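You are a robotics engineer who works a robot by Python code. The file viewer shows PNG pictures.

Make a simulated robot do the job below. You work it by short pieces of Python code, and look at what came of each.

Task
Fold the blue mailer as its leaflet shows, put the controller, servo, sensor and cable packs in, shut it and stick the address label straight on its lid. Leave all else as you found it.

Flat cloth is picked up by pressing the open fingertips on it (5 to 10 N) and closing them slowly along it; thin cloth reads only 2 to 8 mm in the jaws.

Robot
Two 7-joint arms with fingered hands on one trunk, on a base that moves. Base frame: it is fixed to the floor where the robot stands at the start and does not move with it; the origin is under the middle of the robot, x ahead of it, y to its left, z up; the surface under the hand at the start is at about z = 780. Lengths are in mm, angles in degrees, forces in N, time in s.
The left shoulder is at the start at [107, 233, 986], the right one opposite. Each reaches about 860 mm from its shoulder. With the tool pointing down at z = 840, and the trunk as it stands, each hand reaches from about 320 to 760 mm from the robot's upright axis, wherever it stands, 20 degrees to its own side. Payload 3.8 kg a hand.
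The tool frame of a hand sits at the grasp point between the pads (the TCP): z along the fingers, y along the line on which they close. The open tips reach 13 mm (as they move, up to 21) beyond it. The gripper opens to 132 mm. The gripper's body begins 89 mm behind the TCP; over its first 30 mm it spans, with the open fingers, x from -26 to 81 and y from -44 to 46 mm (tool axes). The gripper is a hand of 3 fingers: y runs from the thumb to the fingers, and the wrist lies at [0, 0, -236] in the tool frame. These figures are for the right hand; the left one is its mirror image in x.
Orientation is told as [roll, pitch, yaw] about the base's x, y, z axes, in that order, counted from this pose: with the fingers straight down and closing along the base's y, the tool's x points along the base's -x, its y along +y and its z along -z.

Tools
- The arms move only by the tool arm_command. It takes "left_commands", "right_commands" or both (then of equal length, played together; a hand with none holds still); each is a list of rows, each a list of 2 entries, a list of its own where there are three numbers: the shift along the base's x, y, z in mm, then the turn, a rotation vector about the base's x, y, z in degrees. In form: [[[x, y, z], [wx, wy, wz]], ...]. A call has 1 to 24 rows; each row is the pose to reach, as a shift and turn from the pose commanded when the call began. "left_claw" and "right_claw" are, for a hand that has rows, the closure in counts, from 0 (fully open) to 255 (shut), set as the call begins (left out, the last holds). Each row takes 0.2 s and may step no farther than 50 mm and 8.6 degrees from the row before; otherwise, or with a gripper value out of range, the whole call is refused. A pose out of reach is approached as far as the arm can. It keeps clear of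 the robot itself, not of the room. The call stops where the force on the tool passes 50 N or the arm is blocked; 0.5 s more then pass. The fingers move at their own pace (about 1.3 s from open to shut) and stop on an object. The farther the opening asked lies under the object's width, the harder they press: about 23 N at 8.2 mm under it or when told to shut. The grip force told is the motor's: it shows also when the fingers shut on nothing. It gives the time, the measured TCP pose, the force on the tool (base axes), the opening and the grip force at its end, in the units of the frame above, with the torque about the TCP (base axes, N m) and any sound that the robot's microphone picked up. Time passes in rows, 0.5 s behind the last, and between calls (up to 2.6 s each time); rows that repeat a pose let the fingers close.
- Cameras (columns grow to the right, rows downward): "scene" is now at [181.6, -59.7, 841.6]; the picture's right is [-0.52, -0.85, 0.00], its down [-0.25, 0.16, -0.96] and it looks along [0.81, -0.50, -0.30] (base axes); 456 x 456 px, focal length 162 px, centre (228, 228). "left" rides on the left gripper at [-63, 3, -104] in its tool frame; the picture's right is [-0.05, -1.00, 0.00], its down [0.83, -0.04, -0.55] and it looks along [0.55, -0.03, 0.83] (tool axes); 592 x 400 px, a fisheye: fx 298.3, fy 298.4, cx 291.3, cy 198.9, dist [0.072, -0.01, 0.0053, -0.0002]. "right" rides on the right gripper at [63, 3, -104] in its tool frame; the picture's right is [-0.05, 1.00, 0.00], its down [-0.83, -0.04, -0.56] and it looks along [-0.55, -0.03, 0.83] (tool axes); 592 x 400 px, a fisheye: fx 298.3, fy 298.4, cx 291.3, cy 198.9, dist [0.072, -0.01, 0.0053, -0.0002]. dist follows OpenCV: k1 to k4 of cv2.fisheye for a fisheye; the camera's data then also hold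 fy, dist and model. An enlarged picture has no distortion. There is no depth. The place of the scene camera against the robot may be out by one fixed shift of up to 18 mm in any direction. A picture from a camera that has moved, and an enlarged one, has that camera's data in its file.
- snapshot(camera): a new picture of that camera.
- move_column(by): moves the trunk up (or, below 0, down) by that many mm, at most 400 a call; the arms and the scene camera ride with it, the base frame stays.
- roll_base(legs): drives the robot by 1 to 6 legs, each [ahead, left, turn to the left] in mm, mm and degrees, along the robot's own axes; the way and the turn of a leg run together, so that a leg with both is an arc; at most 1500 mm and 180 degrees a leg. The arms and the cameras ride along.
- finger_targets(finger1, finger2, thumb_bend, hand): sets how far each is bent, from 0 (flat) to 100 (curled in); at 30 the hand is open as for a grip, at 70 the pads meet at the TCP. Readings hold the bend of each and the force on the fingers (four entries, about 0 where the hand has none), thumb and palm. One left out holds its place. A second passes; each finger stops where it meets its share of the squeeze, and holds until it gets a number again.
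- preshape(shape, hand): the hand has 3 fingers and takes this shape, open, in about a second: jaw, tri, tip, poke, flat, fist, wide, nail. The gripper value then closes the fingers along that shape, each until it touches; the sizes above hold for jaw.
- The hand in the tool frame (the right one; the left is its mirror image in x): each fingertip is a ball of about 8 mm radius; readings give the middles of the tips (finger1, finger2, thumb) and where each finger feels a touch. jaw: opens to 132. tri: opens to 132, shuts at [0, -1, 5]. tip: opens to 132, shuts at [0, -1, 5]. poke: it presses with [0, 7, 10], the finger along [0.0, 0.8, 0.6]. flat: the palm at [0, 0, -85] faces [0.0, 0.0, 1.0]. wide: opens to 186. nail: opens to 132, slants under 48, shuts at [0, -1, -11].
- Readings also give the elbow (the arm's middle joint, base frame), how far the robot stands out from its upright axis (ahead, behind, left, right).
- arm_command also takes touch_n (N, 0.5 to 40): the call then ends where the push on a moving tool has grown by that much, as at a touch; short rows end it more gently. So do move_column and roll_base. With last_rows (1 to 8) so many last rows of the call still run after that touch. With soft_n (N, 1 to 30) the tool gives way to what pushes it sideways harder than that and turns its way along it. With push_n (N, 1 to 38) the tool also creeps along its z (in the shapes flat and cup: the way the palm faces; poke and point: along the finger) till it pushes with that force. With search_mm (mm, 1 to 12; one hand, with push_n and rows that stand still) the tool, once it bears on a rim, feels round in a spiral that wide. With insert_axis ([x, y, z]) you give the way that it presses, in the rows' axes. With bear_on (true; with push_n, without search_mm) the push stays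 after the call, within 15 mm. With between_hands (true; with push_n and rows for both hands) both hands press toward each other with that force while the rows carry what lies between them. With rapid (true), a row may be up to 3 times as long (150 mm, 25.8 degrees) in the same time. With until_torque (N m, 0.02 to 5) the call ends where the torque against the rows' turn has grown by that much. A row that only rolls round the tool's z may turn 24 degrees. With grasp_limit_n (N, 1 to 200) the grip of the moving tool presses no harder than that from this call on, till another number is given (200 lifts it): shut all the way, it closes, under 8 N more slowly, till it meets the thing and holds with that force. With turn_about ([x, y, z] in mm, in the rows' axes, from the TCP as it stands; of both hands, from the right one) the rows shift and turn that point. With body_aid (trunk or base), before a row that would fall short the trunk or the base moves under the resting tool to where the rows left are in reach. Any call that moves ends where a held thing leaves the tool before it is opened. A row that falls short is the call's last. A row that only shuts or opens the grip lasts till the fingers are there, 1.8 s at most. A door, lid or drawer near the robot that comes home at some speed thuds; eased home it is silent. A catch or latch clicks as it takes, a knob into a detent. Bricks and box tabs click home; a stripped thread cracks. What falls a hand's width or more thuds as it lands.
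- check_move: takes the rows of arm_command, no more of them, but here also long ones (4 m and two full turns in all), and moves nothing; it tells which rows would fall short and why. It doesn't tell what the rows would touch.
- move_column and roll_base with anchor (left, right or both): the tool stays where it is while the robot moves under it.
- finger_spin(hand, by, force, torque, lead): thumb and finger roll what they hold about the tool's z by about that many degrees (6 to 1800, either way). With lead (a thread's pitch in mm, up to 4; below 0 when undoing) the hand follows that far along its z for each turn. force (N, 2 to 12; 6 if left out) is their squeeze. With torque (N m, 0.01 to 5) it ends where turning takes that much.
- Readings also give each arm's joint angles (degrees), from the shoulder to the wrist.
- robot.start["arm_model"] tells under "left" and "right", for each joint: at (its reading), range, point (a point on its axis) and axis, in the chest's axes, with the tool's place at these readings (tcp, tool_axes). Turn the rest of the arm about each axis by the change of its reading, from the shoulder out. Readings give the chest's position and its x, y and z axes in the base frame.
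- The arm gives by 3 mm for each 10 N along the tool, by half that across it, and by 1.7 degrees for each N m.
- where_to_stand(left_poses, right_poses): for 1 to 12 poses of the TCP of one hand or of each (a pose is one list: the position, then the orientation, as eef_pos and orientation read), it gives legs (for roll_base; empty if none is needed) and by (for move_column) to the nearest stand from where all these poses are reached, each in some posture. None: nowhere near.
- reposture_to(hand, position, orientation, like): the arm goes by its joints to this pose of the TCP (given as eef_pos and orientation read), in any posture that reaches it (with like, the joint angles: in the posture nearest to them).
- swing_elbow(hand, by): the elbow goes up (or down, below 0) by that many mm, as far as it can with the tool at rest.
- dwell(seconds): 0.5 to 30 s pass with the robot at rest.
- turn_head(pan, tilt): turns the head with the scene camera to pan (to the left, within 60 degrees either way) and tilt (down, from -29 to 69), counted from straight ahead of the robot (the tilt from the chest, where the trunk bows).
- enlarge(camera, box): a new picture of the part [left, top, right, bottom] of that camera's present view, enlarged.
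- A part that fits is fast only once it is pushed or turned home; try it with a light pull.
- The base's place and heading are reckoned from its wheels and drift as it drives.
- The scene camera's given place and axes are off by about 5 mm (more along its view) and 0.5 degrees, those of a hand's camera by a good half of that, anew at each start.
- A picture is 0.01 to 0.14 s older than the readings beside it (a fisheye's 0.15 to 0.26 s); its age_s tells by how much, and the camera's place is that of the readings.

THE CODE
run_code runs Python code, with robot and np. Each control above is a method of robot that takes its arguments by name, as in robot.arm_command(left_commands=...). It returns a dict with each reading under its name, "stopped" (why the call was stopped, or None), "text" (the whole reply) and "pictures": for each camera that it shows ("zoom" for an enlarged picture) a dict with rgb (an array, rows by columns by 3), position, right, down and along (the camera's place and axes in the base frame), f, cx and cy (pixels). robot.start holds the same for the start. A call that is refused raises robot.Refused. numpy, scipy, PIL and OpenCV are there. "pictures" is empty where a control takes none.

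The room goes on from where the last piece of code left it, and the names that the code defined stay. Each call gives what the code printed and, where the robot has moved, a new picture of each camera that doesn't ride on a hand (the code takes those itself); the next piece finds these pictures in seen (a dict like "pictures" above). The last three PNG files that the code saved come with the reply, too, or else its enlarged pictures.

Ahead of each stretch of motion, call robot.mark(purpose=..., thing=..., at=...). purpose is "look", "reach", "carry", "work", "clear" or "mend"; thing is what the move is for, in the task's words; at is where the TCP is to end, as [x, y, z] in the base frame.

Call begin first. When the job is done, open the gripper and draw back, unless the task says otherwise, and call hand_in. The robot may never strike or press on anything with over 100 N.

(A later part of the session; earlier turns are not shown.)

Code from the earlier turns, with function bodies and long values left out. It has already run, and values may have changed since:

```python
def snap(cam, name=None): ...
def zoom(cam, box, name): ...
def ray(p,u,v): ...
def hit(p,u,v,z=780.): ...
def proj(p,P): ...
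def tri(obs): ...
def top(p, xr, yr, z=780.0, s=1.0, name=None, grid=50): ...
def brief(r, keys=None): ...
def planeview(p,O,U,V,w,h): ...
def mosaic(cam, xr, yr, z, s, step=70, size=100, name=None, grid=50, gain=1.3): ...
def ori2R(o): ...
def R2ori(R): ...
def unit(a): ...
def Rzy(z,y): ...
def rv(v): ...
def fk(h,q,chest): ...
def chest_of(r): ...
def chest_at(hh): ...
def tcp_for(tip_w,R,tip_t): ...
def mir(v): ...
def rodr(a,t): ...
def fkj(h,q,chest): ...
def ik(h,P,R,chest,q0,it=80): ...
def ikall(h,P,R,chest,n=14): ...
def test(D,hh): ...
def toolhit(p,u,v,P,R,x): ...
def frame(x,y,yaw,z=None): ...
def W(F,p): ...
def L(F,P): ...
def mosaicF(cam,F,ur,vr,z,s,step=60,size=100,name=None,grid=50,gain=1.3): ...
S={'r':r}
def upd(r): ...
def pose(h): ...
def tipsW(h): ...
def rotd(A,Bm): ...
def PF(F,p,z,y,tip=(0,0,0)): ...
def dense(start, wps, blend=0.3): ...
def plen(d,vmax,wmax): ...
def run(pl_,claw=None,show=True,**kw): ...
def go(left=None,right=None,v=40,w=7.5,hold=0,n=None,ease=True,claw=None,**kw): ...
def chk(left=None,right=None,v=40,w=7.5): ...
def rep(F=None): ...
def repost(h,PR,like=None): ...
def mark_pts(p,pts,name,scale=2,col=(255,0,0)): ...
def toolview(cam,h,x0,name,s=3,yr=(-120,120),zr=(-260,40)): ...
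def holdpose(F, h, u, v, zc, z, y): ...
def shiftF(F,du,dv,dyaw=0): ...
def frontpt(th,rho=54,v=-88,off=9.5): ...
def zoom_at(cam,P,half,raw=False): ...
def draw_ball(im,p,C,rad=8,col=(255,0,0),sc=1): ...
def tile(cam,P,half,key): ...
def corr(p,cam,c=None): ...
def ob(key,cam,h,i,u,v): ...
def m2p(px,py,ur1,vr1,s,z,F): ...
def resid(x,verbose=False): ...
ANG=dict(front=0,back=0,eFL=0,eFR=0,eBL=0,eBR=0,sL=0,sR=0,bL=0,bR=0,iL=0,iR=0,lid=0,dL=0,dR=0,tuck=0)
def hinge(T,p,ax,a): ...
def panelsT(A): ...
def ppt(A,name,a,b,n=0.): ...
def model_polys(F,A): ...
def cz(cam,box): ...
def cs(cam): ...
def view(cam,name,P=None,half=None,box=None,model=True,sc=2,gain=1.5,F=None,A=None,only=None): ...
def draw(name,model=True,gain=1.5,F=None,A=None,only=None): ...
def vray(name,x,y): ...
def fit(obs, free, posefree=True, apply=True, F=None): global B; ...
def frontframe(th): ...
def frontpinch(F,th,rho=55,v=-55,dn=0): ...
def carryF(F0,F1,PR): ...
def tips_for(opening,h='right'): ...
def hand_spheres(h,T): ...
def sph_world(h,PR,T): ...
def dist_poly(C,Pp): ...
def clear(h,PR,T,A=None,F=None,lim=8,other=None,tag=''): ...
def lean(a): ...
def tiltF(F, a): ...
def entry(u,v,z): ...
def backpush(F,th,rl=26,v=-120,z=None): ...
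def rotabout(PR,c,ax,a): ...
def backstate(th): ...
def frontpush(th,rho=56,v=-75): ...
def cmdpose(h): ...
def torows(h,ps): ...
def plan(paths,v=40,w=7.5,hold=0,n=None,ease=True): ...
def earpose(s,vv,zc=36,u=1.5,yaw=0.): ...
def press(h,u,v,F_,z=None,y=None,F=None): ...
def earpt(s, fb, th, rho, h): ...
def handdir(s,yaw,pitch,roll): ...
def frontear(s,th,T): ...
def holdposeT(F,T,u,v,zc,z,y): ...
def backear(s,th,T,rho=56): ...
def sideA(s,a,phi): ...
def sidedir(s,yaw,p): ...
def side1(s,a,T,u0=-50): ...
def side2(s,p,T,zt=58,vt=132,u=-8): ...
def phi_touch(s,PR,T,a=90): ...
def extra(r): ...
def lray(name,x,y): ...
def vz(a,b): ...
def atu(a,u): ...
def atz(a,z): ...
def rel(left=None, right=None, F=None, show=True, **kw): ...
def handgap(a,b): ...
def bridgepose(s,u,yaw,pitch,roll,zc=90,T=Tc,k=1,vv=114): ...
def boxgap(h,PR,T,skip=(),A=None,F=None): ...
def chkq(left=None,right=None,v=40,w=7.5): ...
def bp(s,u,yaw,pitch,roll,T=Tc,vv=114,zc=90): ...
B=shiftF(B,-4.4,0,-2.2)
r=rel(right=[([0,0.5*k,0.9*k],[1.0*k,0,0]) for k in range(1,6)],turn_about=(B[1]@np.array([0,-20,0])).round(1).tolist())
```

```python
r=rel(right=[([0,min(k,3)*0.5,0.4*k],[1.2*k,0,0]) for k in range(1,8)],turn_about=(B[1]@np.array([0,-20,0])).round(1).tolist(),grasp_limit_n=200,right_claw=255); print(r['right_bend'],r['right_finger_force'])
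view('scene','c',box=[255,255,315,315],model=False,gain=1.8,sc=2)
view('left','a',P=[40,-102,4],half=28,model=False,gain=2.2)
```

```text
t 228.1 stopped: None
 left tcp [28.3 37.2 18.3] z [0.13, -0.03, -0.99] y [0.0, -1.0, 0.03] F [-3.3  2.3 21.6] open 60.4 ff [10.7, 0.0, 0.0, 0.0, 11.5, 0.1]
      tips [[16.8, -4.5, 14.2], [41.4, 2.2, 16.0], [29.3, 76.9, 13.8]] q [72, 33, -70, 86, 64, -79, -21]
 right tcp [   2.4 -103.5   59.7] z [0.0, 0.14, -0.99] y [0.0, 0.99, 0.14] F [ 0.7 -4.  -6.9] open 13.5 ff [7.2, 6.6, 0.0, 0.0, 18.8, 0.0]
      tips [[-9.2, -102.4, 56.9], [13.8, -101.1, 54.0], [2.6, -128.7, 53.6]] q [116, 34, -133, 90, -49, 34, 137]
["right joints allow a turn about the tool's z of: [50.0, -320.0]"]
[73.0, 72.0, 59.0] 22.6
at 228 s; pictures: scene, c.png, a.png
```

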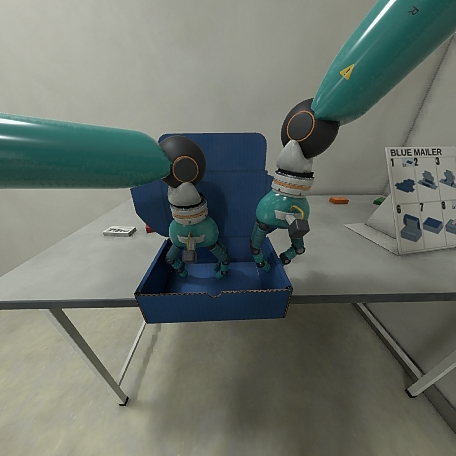

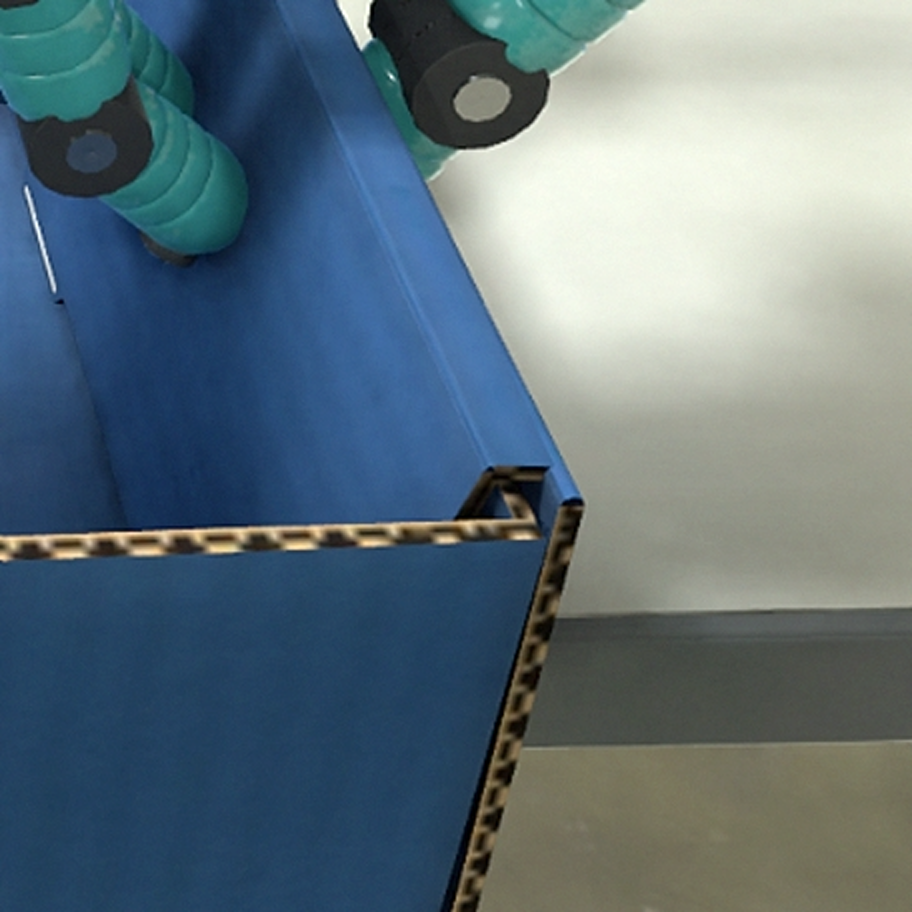

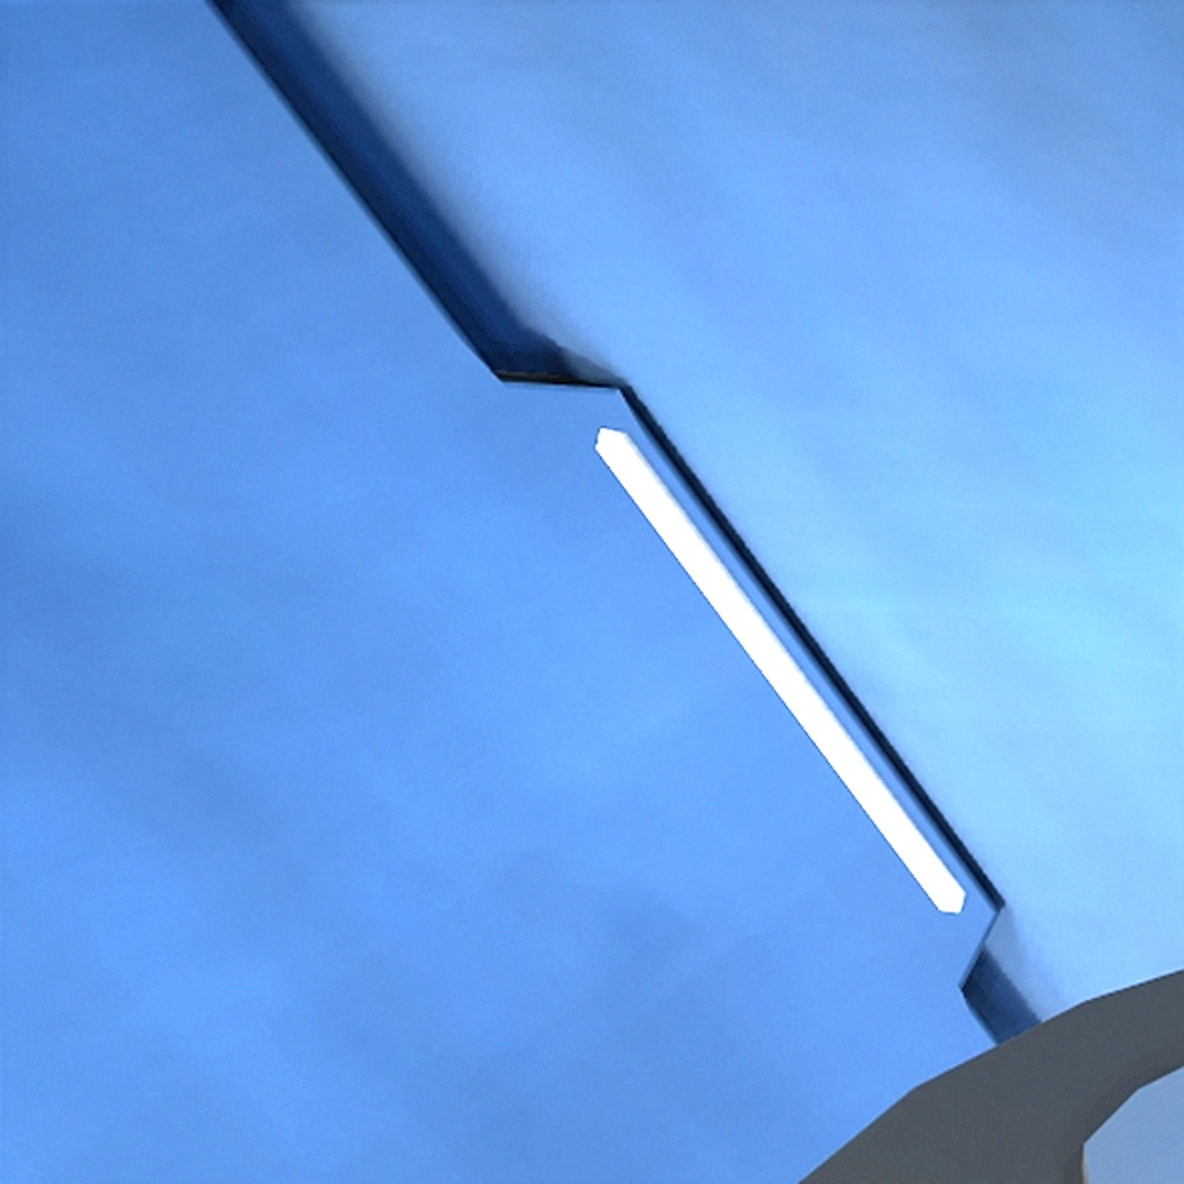

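```python
Tl=np.array(S['r']['left_fingertips']); T24=tips_for(24)
LA=PF(B,[22,40,75],lean(5),[0,-1,0]); LB=PF(B,[12,70,108],*sidedir(1,0,88)); LC=PF(B,[4,117,100],*sidedir(1,0,83)); LD=PF(B,[4,117,55],*sidedir(1,0,83))
RA=PF(B,[2,-109,42],*sidedir(-1,0,98)); RB=PF(B,[2,-109.5,32],*sidedir(-1,0,120))
print(L(B,RB[0]+T24@RB[1].T).round(0), handgap(('right',RB,T24),('left',LD,Tl)))
clear('right',RB,T24)
pl=plan({'left':[LA,LB,LC,LD]},v=30)
print([(boxgap('left',p,Tl)[0],str(boxgap('left',p,Tl)[1])) for p in pl['left']])
print(chkq(left=[LA,LB,LC,LD])); print(chkq(left=[LA,LB,LC,LD,LD,LD,LD],right=[cmdpose('right')]*4+[RA,RB],v=20))
```

```text
[[ -10.  -95.   18.]
 [  14.  -95.   18.]
 [   2. -130.   39.]] (np.float64(51.5), 'wrist', 'body')
 right {'f2tip-iR': -5, 'f1tip-iR': -5, 'thm-bR': -4, 'thm-sR': -4, 'thJ3-sR': -3, 'thtip-sR': -2, 'thd-sR': -2, 'thm-iR': 3, 'thJ2-sR': 3}
[(6.6, 'thJ2'), (13.8, 'thm'), (17.3, 'thd'), (12.7, 'thtip'), (13.0, 'thtip'), (27.6, 'thtip'), (23.4, 'f2tip'), (23.4, 'f2tip')]
7 rows; every row is in reach
12 rows; every row is in reach
at 228 s; pictures: scene
```

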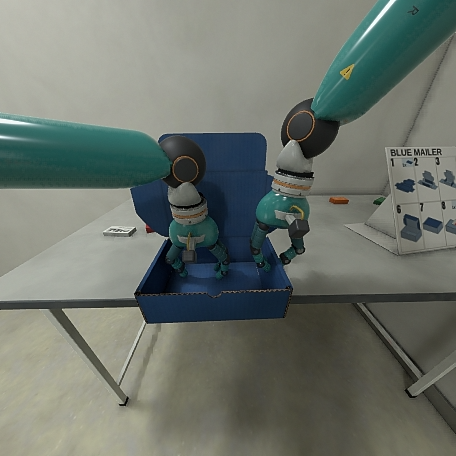

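```python
C=cmdpose('right'); pl=plan({'left':[LA,LB,LC,LD]},v=30); pl['left']=[cmdpose('left')]+pl['left']; N=len(pl['left'])
pl['right']=[(C[0]+B[1]@np.array([0,-1.0,-7])*min(1,(i+1)/2),C[1]) for i in range(N)]
robot.mark(purpose='reach',thing='mailer left wall (to steady the box)',at=LD[0].round(0).tolist())
r=run(pl)
view('scene','c',box=[120,200,320,360],model=True,gain=1.6,sc=2)
```

```text
t 229.3 stopped: stopped in row 4 (left hand): the held thing left the tool; the commanded pose is now the measured one
 left tcp [25.6 40.6 38.9] z [0.12, -0.01, -0.99] y [0.0, -1.0, 0.01] F [ 0.4  0.4 -0.1] open 59.8 ff [0.1, 0.1, 0.0, 0.1, 0.1, 0.0]
      tips [[14.8, 2.2, 33.1], [37.7, 3.1, 36.0], [25.5, 79.4, 34.7]] q [74, 34, -69, 88, 66, -83, -20]
 right tcp [   6.5 -101.8   58. ] z [0.0, 0.14, -0.99] y [0.0, 0.99, 0.14] F [ 0.3  0.6 -0.1] open 13.6 ff [10.1, 9.4, 0.1, 0.0, 19.3, 0.1]
      tips [[-5.1, -100.7, 55.2], [18.5, -99.0, 52.4], [6.7, -127.0, 51.8]] q [116, 33, -133, 90, -49, 33, 137]
at 229 s; pictures: scene, c.png
```

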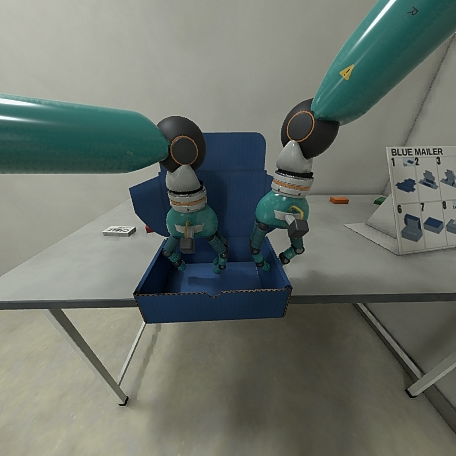

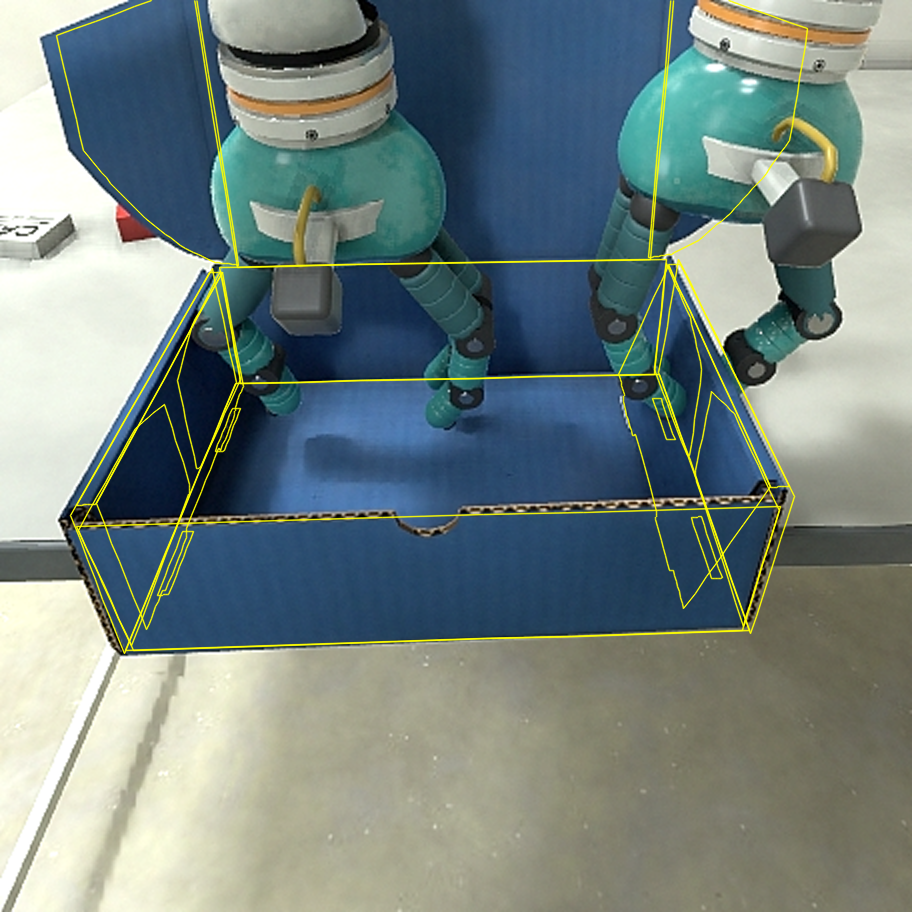

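```python
B=shiftF(B,0.5,2.5,0.3)
LA=PF(B,[22,38,78],lean(5),[0,-1,0]); LB=PF(B,[12,68,110],*sidedir(1,0,88)); LC=PF(B,[4,117,100],*sidedir(1,0,83)); LD=PF(B,[4,117,55],*sidedir(1,0,83))
C=cmdpose('right'); pl=plan({'left':[LA,LB,LC,LD]},v=30); N=len(pl['left'])
pl['right']=[(C[0]+B[1]@np.array([0,0,-4])*min(1,(i+1)/2),C[1]) for i in range(N)]
r=run(pl,claw={'left':132})
view('scene','c',box=[120,200,320,360],model=True,gain=1.6,sc=2)
```

```text
t 231.1 stopped: None
 left tcp [  4.3 117.8  50. ] z [-0.01, -0.12, -0.99] y [0.0, -0.99, 0.12] F [ 0.6 -0.6 -0.5] open 62.7 ff [0.1, 0.0, 0.0, 0.0, 0.0, 0.0]
      tips [[-6.9, 77.7, 49.9], [16.4, 78.7, 49.6], [4.6, 157.1, 41.1]] q [67, 48, -62, 96, 77, -81, -30]
 right tcp [   4.3 -103.7   56.8] z [0.0, 0.14, -0.99] y [0.01, 0.99, 0.14] F [-1.2 -0.4  4.9] open 14.1 ff [10.8, 10.1, 0.0, 0.0, 21.1, 0.0]
      tips [[-7.6, -102.9, 56.0], [16.2, -101.0, 51.2], [4.1, -128.4, 50.0]] q [116, 33, -133, 90, -49, 33, 137]
at 231 s; pictures: scene, c.png
```

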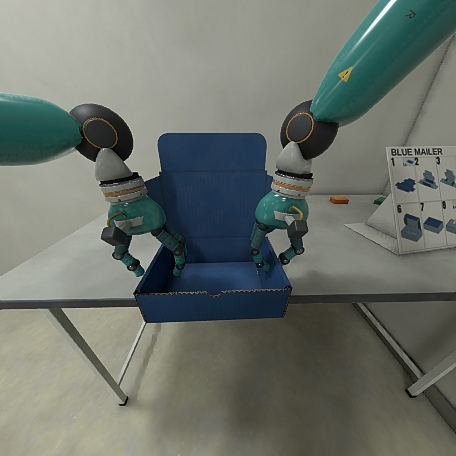

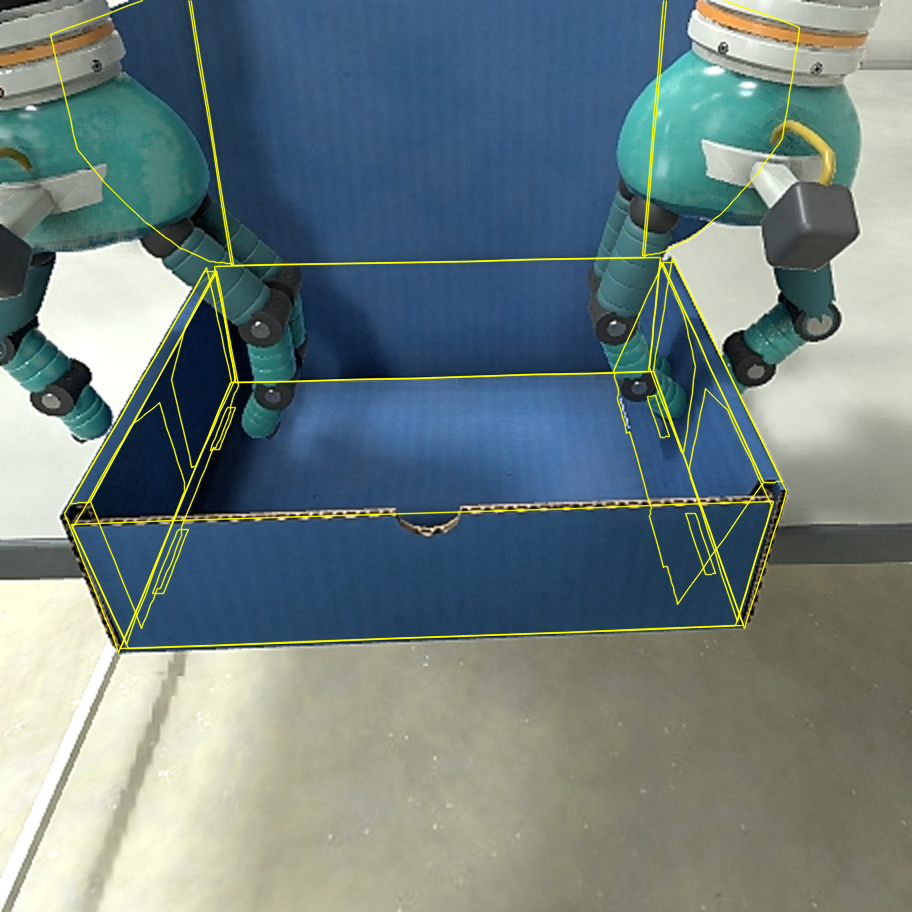

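```python
RA=PF(B,[3,-108,48],*sidedir(-1,0,97)); RB=PF(B,[3,-107,35],*sidedir(-1,0,117))
pl=plan({'right':[RA,RB]},v=10,w=6); pl['right']=[cmdpose('right')]*4+pl['right']; N=len(pl['right'])
C=cmdpose('left'); pl['left']=[(C[0]+np.array([0,0,-3.0])*np.clip((i-4)/2,0,1),C[1]) for i in range(N)]
robot.mark(purpose='work',thing='mailer right inner wall',at=RB[0].round(0).tolist())
r=run(pl,claw={'left':255,'right':214}); extra(r)
view('scene','c',box=[225,225,315,315],model=False,gain=1.8,sc=2)
view('right','a',model=False,gain=1.8)
```

```text
t 236.6 stopped: None
 left tcp [  3.4 117.3  50.2] z [-0.0, -0.12, -0.99] y [0.0, -0.99, 0.12] F [ 0.4 -1.2  0.2] open 8.2 ff [11.4, 10.2, 0.1, 0.0, 20.3, 0.0]
      tips [[-8.5, 112.2, 47.1], [15.2, 111.7, 46.2], [3.8, 132.1, 45.5]] q [67, 48, -62, 96, 76, -81, -30]
 right tcp [   0.4 -104.3   35.1] z [0.0, -0.45, -0.89] y [-0.0, 0.89, -0.45] F [-0.   2.4  3. ] open 32.2 ff [1.4, 2.3, 0.0, 0.0, 0.6, 0.0]
      tips [[-11.9, -85.0, 20.5], [12.3, -85.5, 19.6], [0.7, -128.2, 42.8]] q [115, 8, -136, 71, -58, 62, 154]
["left joints allow a turn about the tool's z of: [140.0, -220.0]", "right joints allow a turn about the tool's z of: [20.0, -330.0]"]
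at 237 s; pictures: scene, c.png, a.png
```

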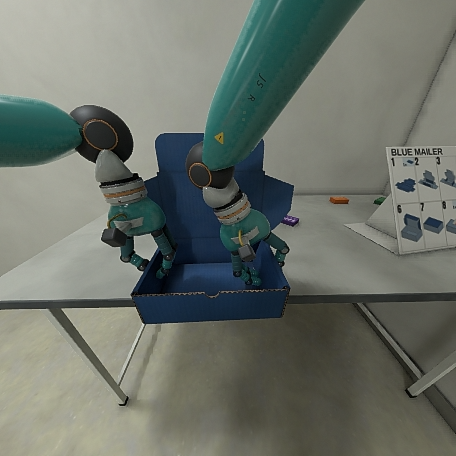

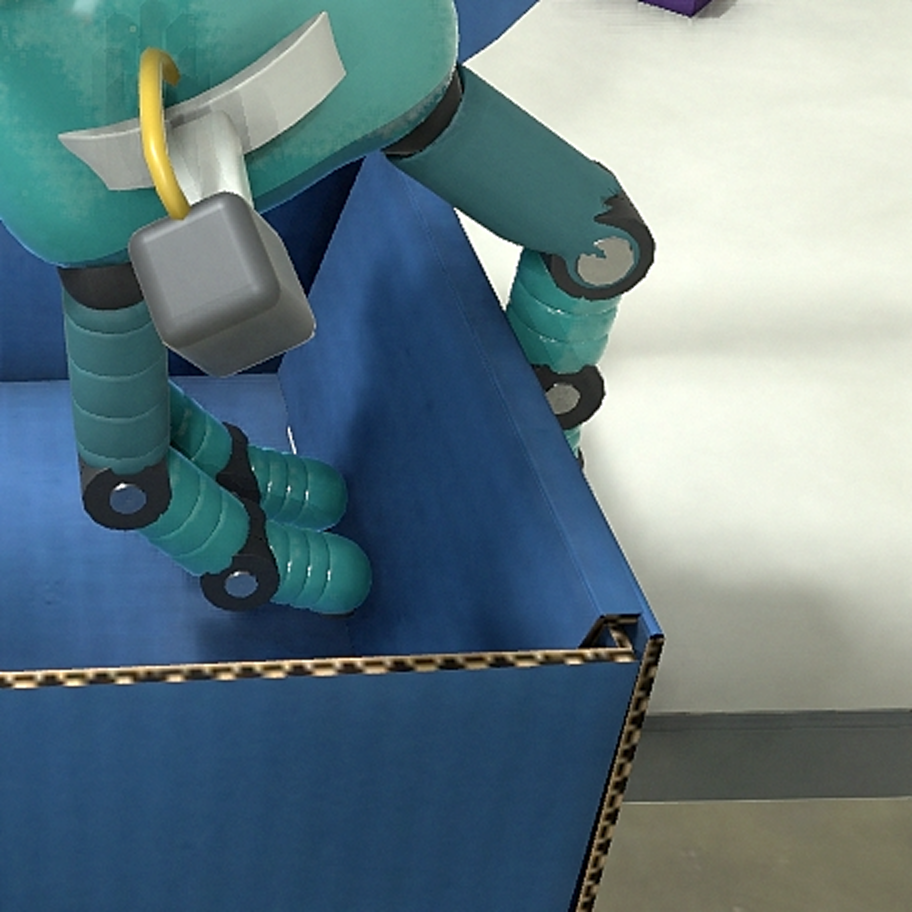

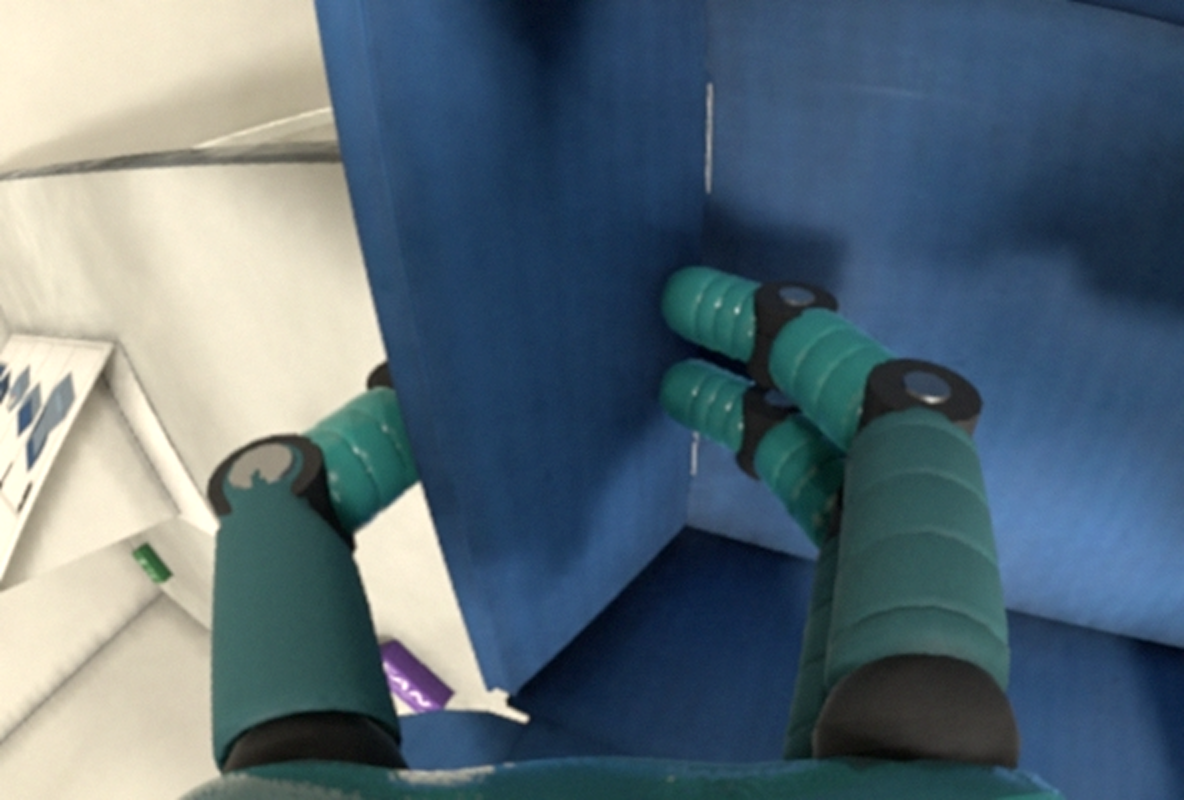

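```python
B=shiftF(B,0,4.5,0)
r=rel(right=[([0,0,0.15*k],[0,0,0]) for k in range(0,10)],right_claw=255); print(r['right_bend'],r['right_finger_force'])
view('scene','c',box=[225,225,315,315],model=False,gain=1.8,sc=2)
view('right','a',model=False,gain=1.8)
```

```text
t 243.7 stopped: None
 left tcp [  3.2 112.7  50.2] z [-0.0, -0.12, -0.99] y [0.0, -0.99, 0.12] F [-0.5 -2.5  0.5] open 8.1 ff [11.0, 10.8, 0.0, 0.1, 19.1, 0.1]
      tips [[-8.7, 107.6, 47.1], [15.0, 107.1, 46.2], [3.6, 127.5, 45.5]] q [67, 48, -62, 96, 76, -81, -30]
 right tcp [   2.1 -110.2   34.3] z [0.0, -0.45, -0.89] y [-0.0, 0.89, -0.45] F [-0.7  3.2 -0.1] open 30.1 ff [1.4, 3.3, 0.0, 0.0, 1.5, 0.1]
      tips [[-10.1, -92.1, 19.8], [14.4, -92.2, 18.5], [1.2, -134.0, 41.5]] q [115, 8, -136, 71, -58, 62, 154]
["right joints allow a turn about the tool's z of: [20.0, -330.0]"]
[61.0, 61.0, 61.0] 0.1
at 244 s; pictures: scene, c.png, a.png
```

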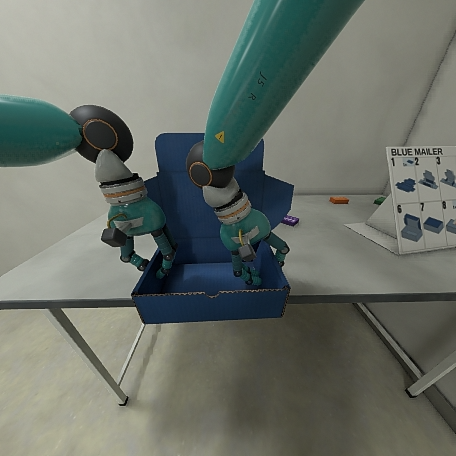

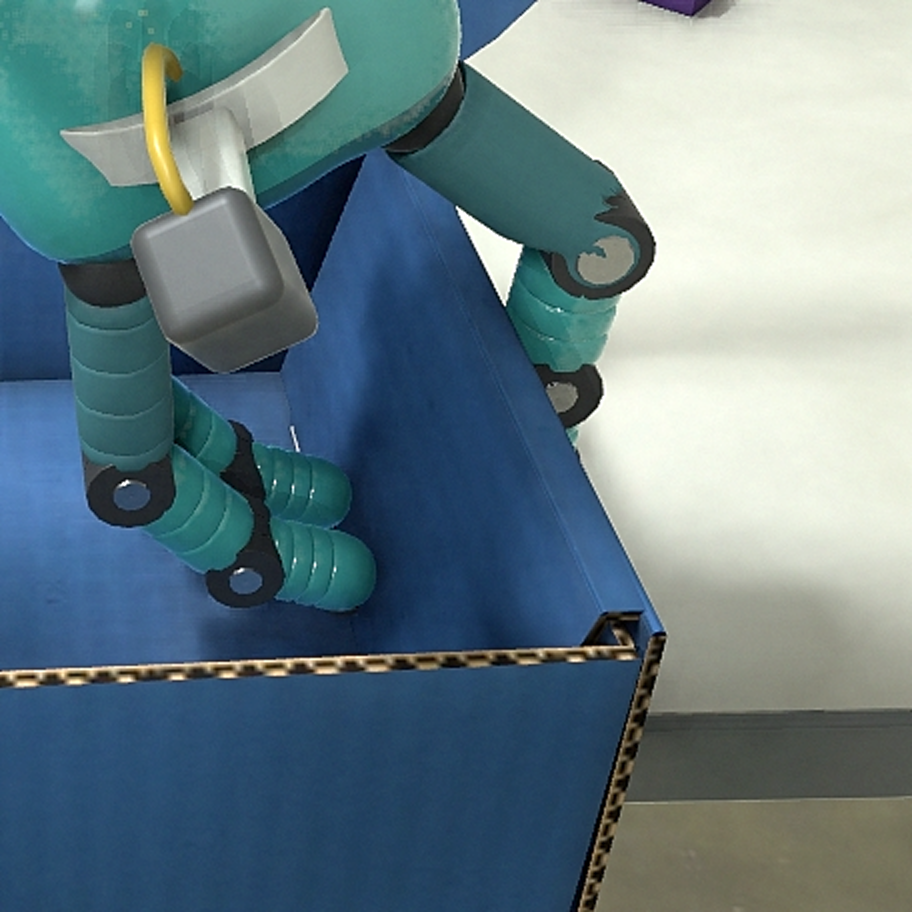

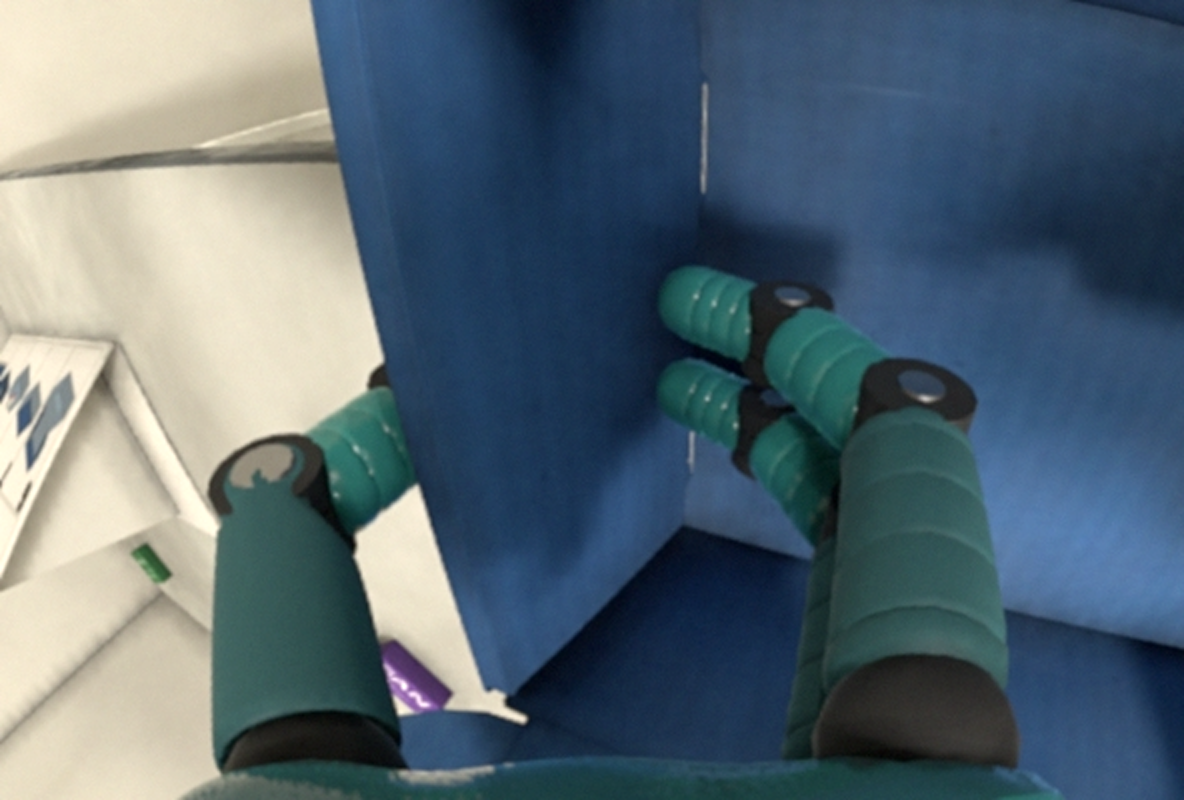

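```python
print(r['text'][:300]); print(r['right_touch'])
r=upd(robot.finger_targets(finger1=75,finger2=75,thumb_bend=66,hand='right')); rep(); extra(r); print(r['right_bend'],r['right_finger_force'])
view('scene','c',box=[225,225,315,315],model=False,gain=1.8,sc=2)
```

```text
t: 243.7
left_eef_pos: [288.1, -98.8, 830.2]
left_orientation: [7.0, -0.2, -170.9]
left_wrist_force: [-0.1, -2.5, 0.5]
left_moment: [0.02, 0.0, 0.0]
left_opening: 8.1
left_finger_force: 23.0
left_shape: jaw
left_bend: [71.0, 72.0, 65.0]
left_finger forces: [11.0, 10.8, 0.0, 0.1, 19.1, 0.1]
left_fing
[[10.8, 17.5, 10.1], [-12.9, 21.0, 11.9], [0.2, -25.0, -21.5]]
t 244.6 stopped: None
 left tcp [  3.2 112.8  50.2] z [-0.01, -0.12, -0.99] y [0.0, -0.99, 0.12] F [ 0.7 -2.8  1.3] open 8.1 ff [10.9, 10.7, 0.0, 0.1, 19.4, 0.1]
      tips [[-8.7, 107.7, 47.2], [15.0, 107.2, 46.2], [3.6, 127.6, 45.5]] q [67, 48, -62, 96, 76, -81, -30]
 right tcp [   1.2 -110.6   35.7] z [0.0, -0.44, -0.9] y [-0.0, 0.9, -0.44] F [-0.1  1.3  3. ] open 24.4 ff [4.2, 4.8, 0.0, 0.0, 7.7, 0.0]
      tips [[-11.6, -96.6, 22.2], [13.9, -97.1, 21.2], [2.0, -130.2, 39.0]] q [115, 8, -136, 72, -58, 62, 154]
[]
[64.0, 63.0, 66.0] 8.5
at 245 s; pictures: scene, c.png
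```

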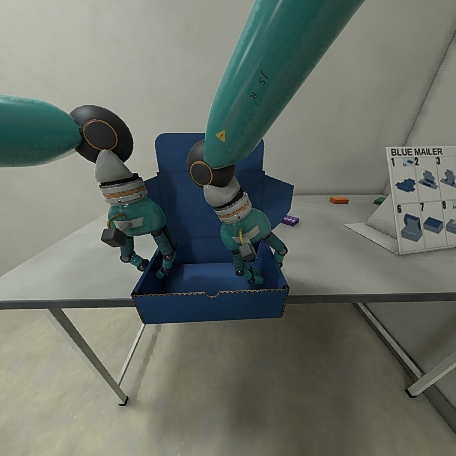

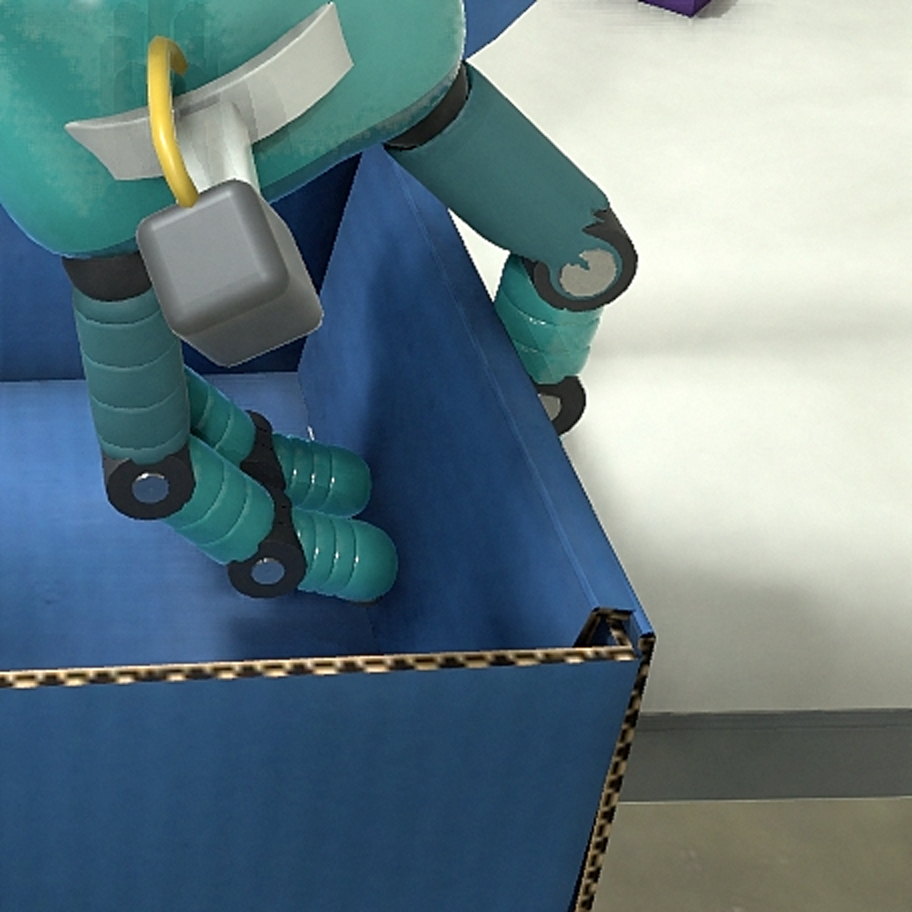

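```python
r=upd(robot.dwell(seconds=1.2)); rep(); extra(r); print(r['right_bend'],r['right_finger_force'])
view('scene','c',box=[225,225,315,315],model=False,gain=1.8,sc=2)
view('right','a',model=False,gain=1.8)
```

```text
t 245.8 stopped: None
 left tcp [  3.2 112.8  50.2] z [-0.0, -0.12, -0.99] y [0.0, -0.99, 0.12] F [ 0.4 -1.8  2.2] open 8.1 ff [10.8, 10.5, 0.1, 0.0, 19.5, 0.0]
      tips [[-8.7, 107.7, 47.1], [15.0, 107.2, 46.2], [3.6, 127.6, 45.5]] q [67, 48, -62, 96, 76, -81, -30]
 right tcp [   1.1 -110.8   35.8] z [0.0, -0.44, -0.9] y [-0.0, 0.9, -0.44] F [-0.8  0.8  2.6] open 24.1 ff [3.6, 5.0, 0.0, 0.0, 7.4, 0.0]
      tips [[-10.6, -96.1, 21.1], [13.8, -97.3, 21.3], [2.0, -130.4, 39.1]] q [115, 8, -136, 72, -58, 62, 154]
[]
[63.0, 63.0, 66.0] 7.9
at 246 s; pictures: scene, c.png, a.png
```

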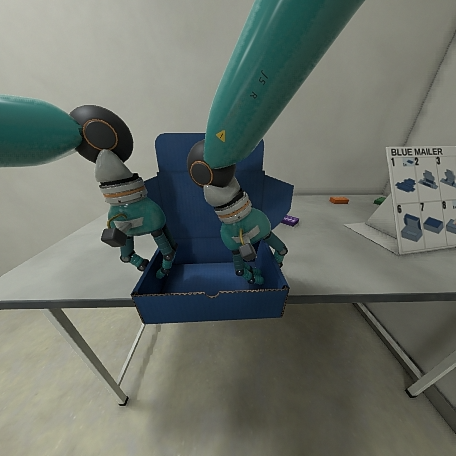

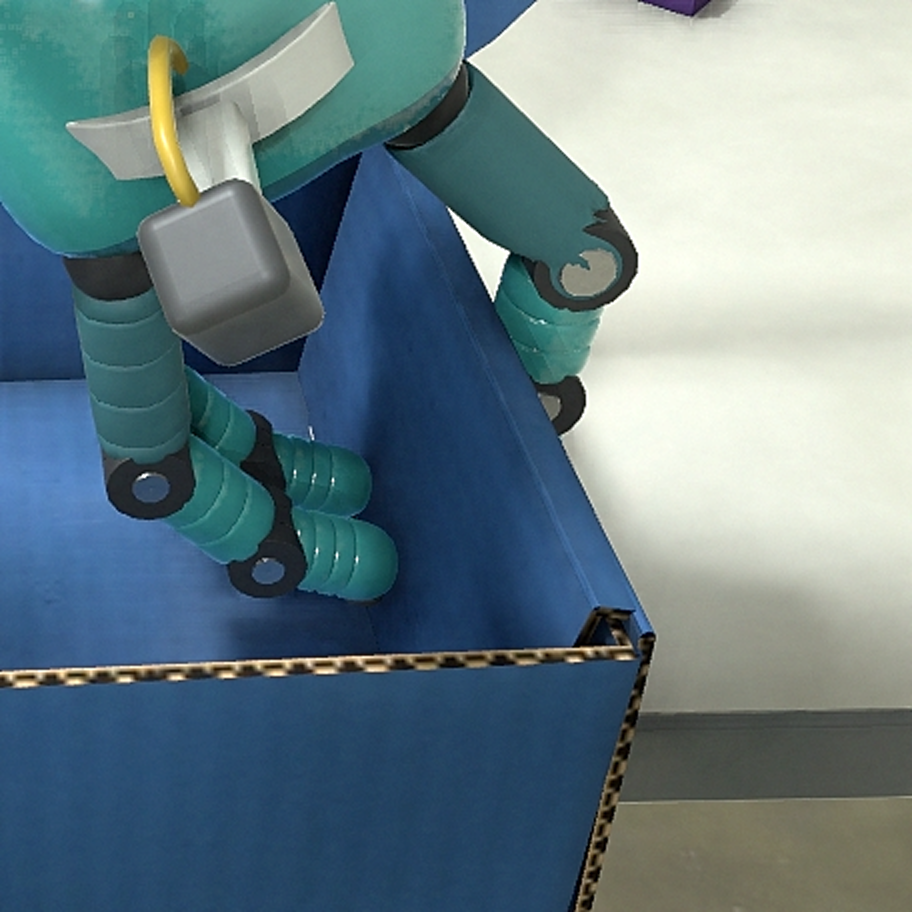

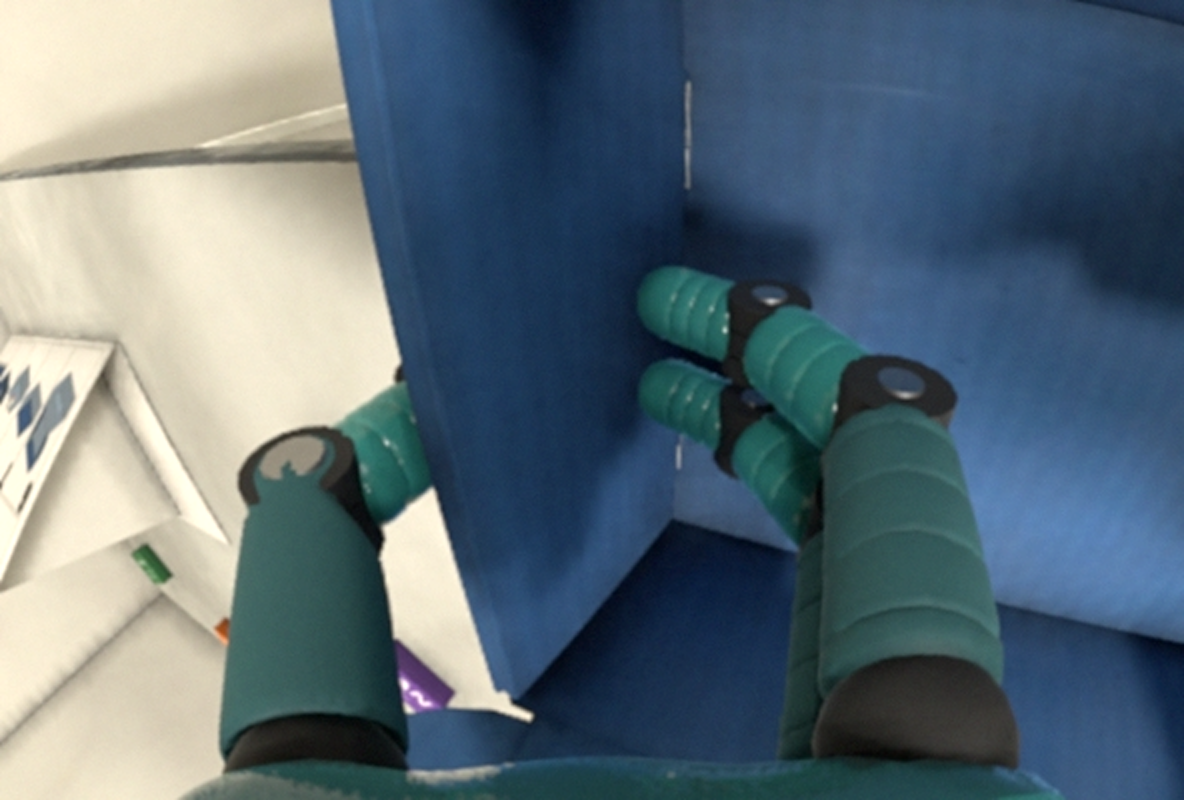

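```python
r=upd(robot.finger_targets(finger1=80,finger2=80,thumb_bend=75,hand='right')); rep(); extra(r); print(r['right_bend'],r['right_finger_force'])
view('scene','c',box=[225,225,315,315],model=False,gain=1.8,sc=2)
```

```text
t 246.7 stopped: None
 left tcp [  4.2 114.6  49.8] z [-0.0, -0.12, -0.99] y [0.0, -0.99, 0.12] F [-0.   3.   0.9] open 8.1 ff [10.5, 9.5, 0.0, 0.0, 22.7, 0.1]
      tips [[-7.7, 109.4, 46.7], [16.0, 109.0, 45.8], [4.6, 129.4, 45.1]] q [67, 49, -62, 96, 76, -81, -30]
 right tcp [   1.9 -114.5   35.7] z [-0.0, -0.45, -0.89] y [-0.0, 0.89, -0.45] F [-0.2 -3.6  1.5] open 11.5 ff [4.5, 5.0, 0.1, 0.1, 13.2, 0.0]
      tips [[-11.1, -105.4, 26.2], [13.8, -105.7, 25.8], [2.5, -126.8, 37.5]] q [115, 9, -136, 72, -58, 62, 154]
[]
[68.0, 68.0, 68.0] 11.1
at 247 s; pictures: scene, c.png
```

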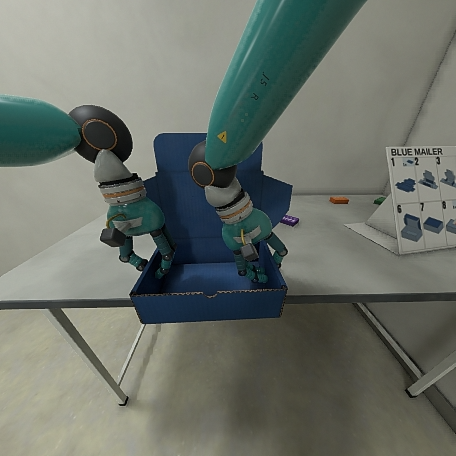

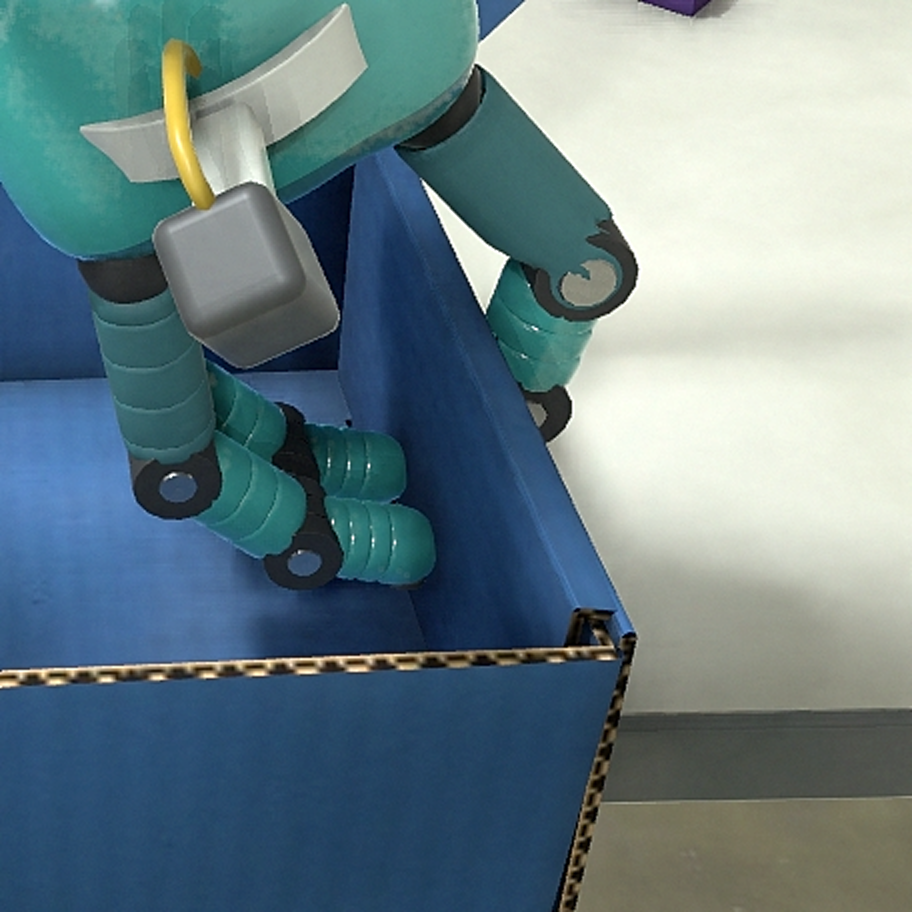

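```python
B=shiftF(B,0,3,0)
view('right','a',P=[-39,-112,3],half=24,model=False,gain=2.2)
view('left','b',P=[-39,-112,3],half=24,model=False,gain=2.2)
view('scene','c',box=[274,280,294,300],model=False,gain=1.8,sc=2)
```

```text
at 247 s; pictures: a.png, b.png, c.png
```

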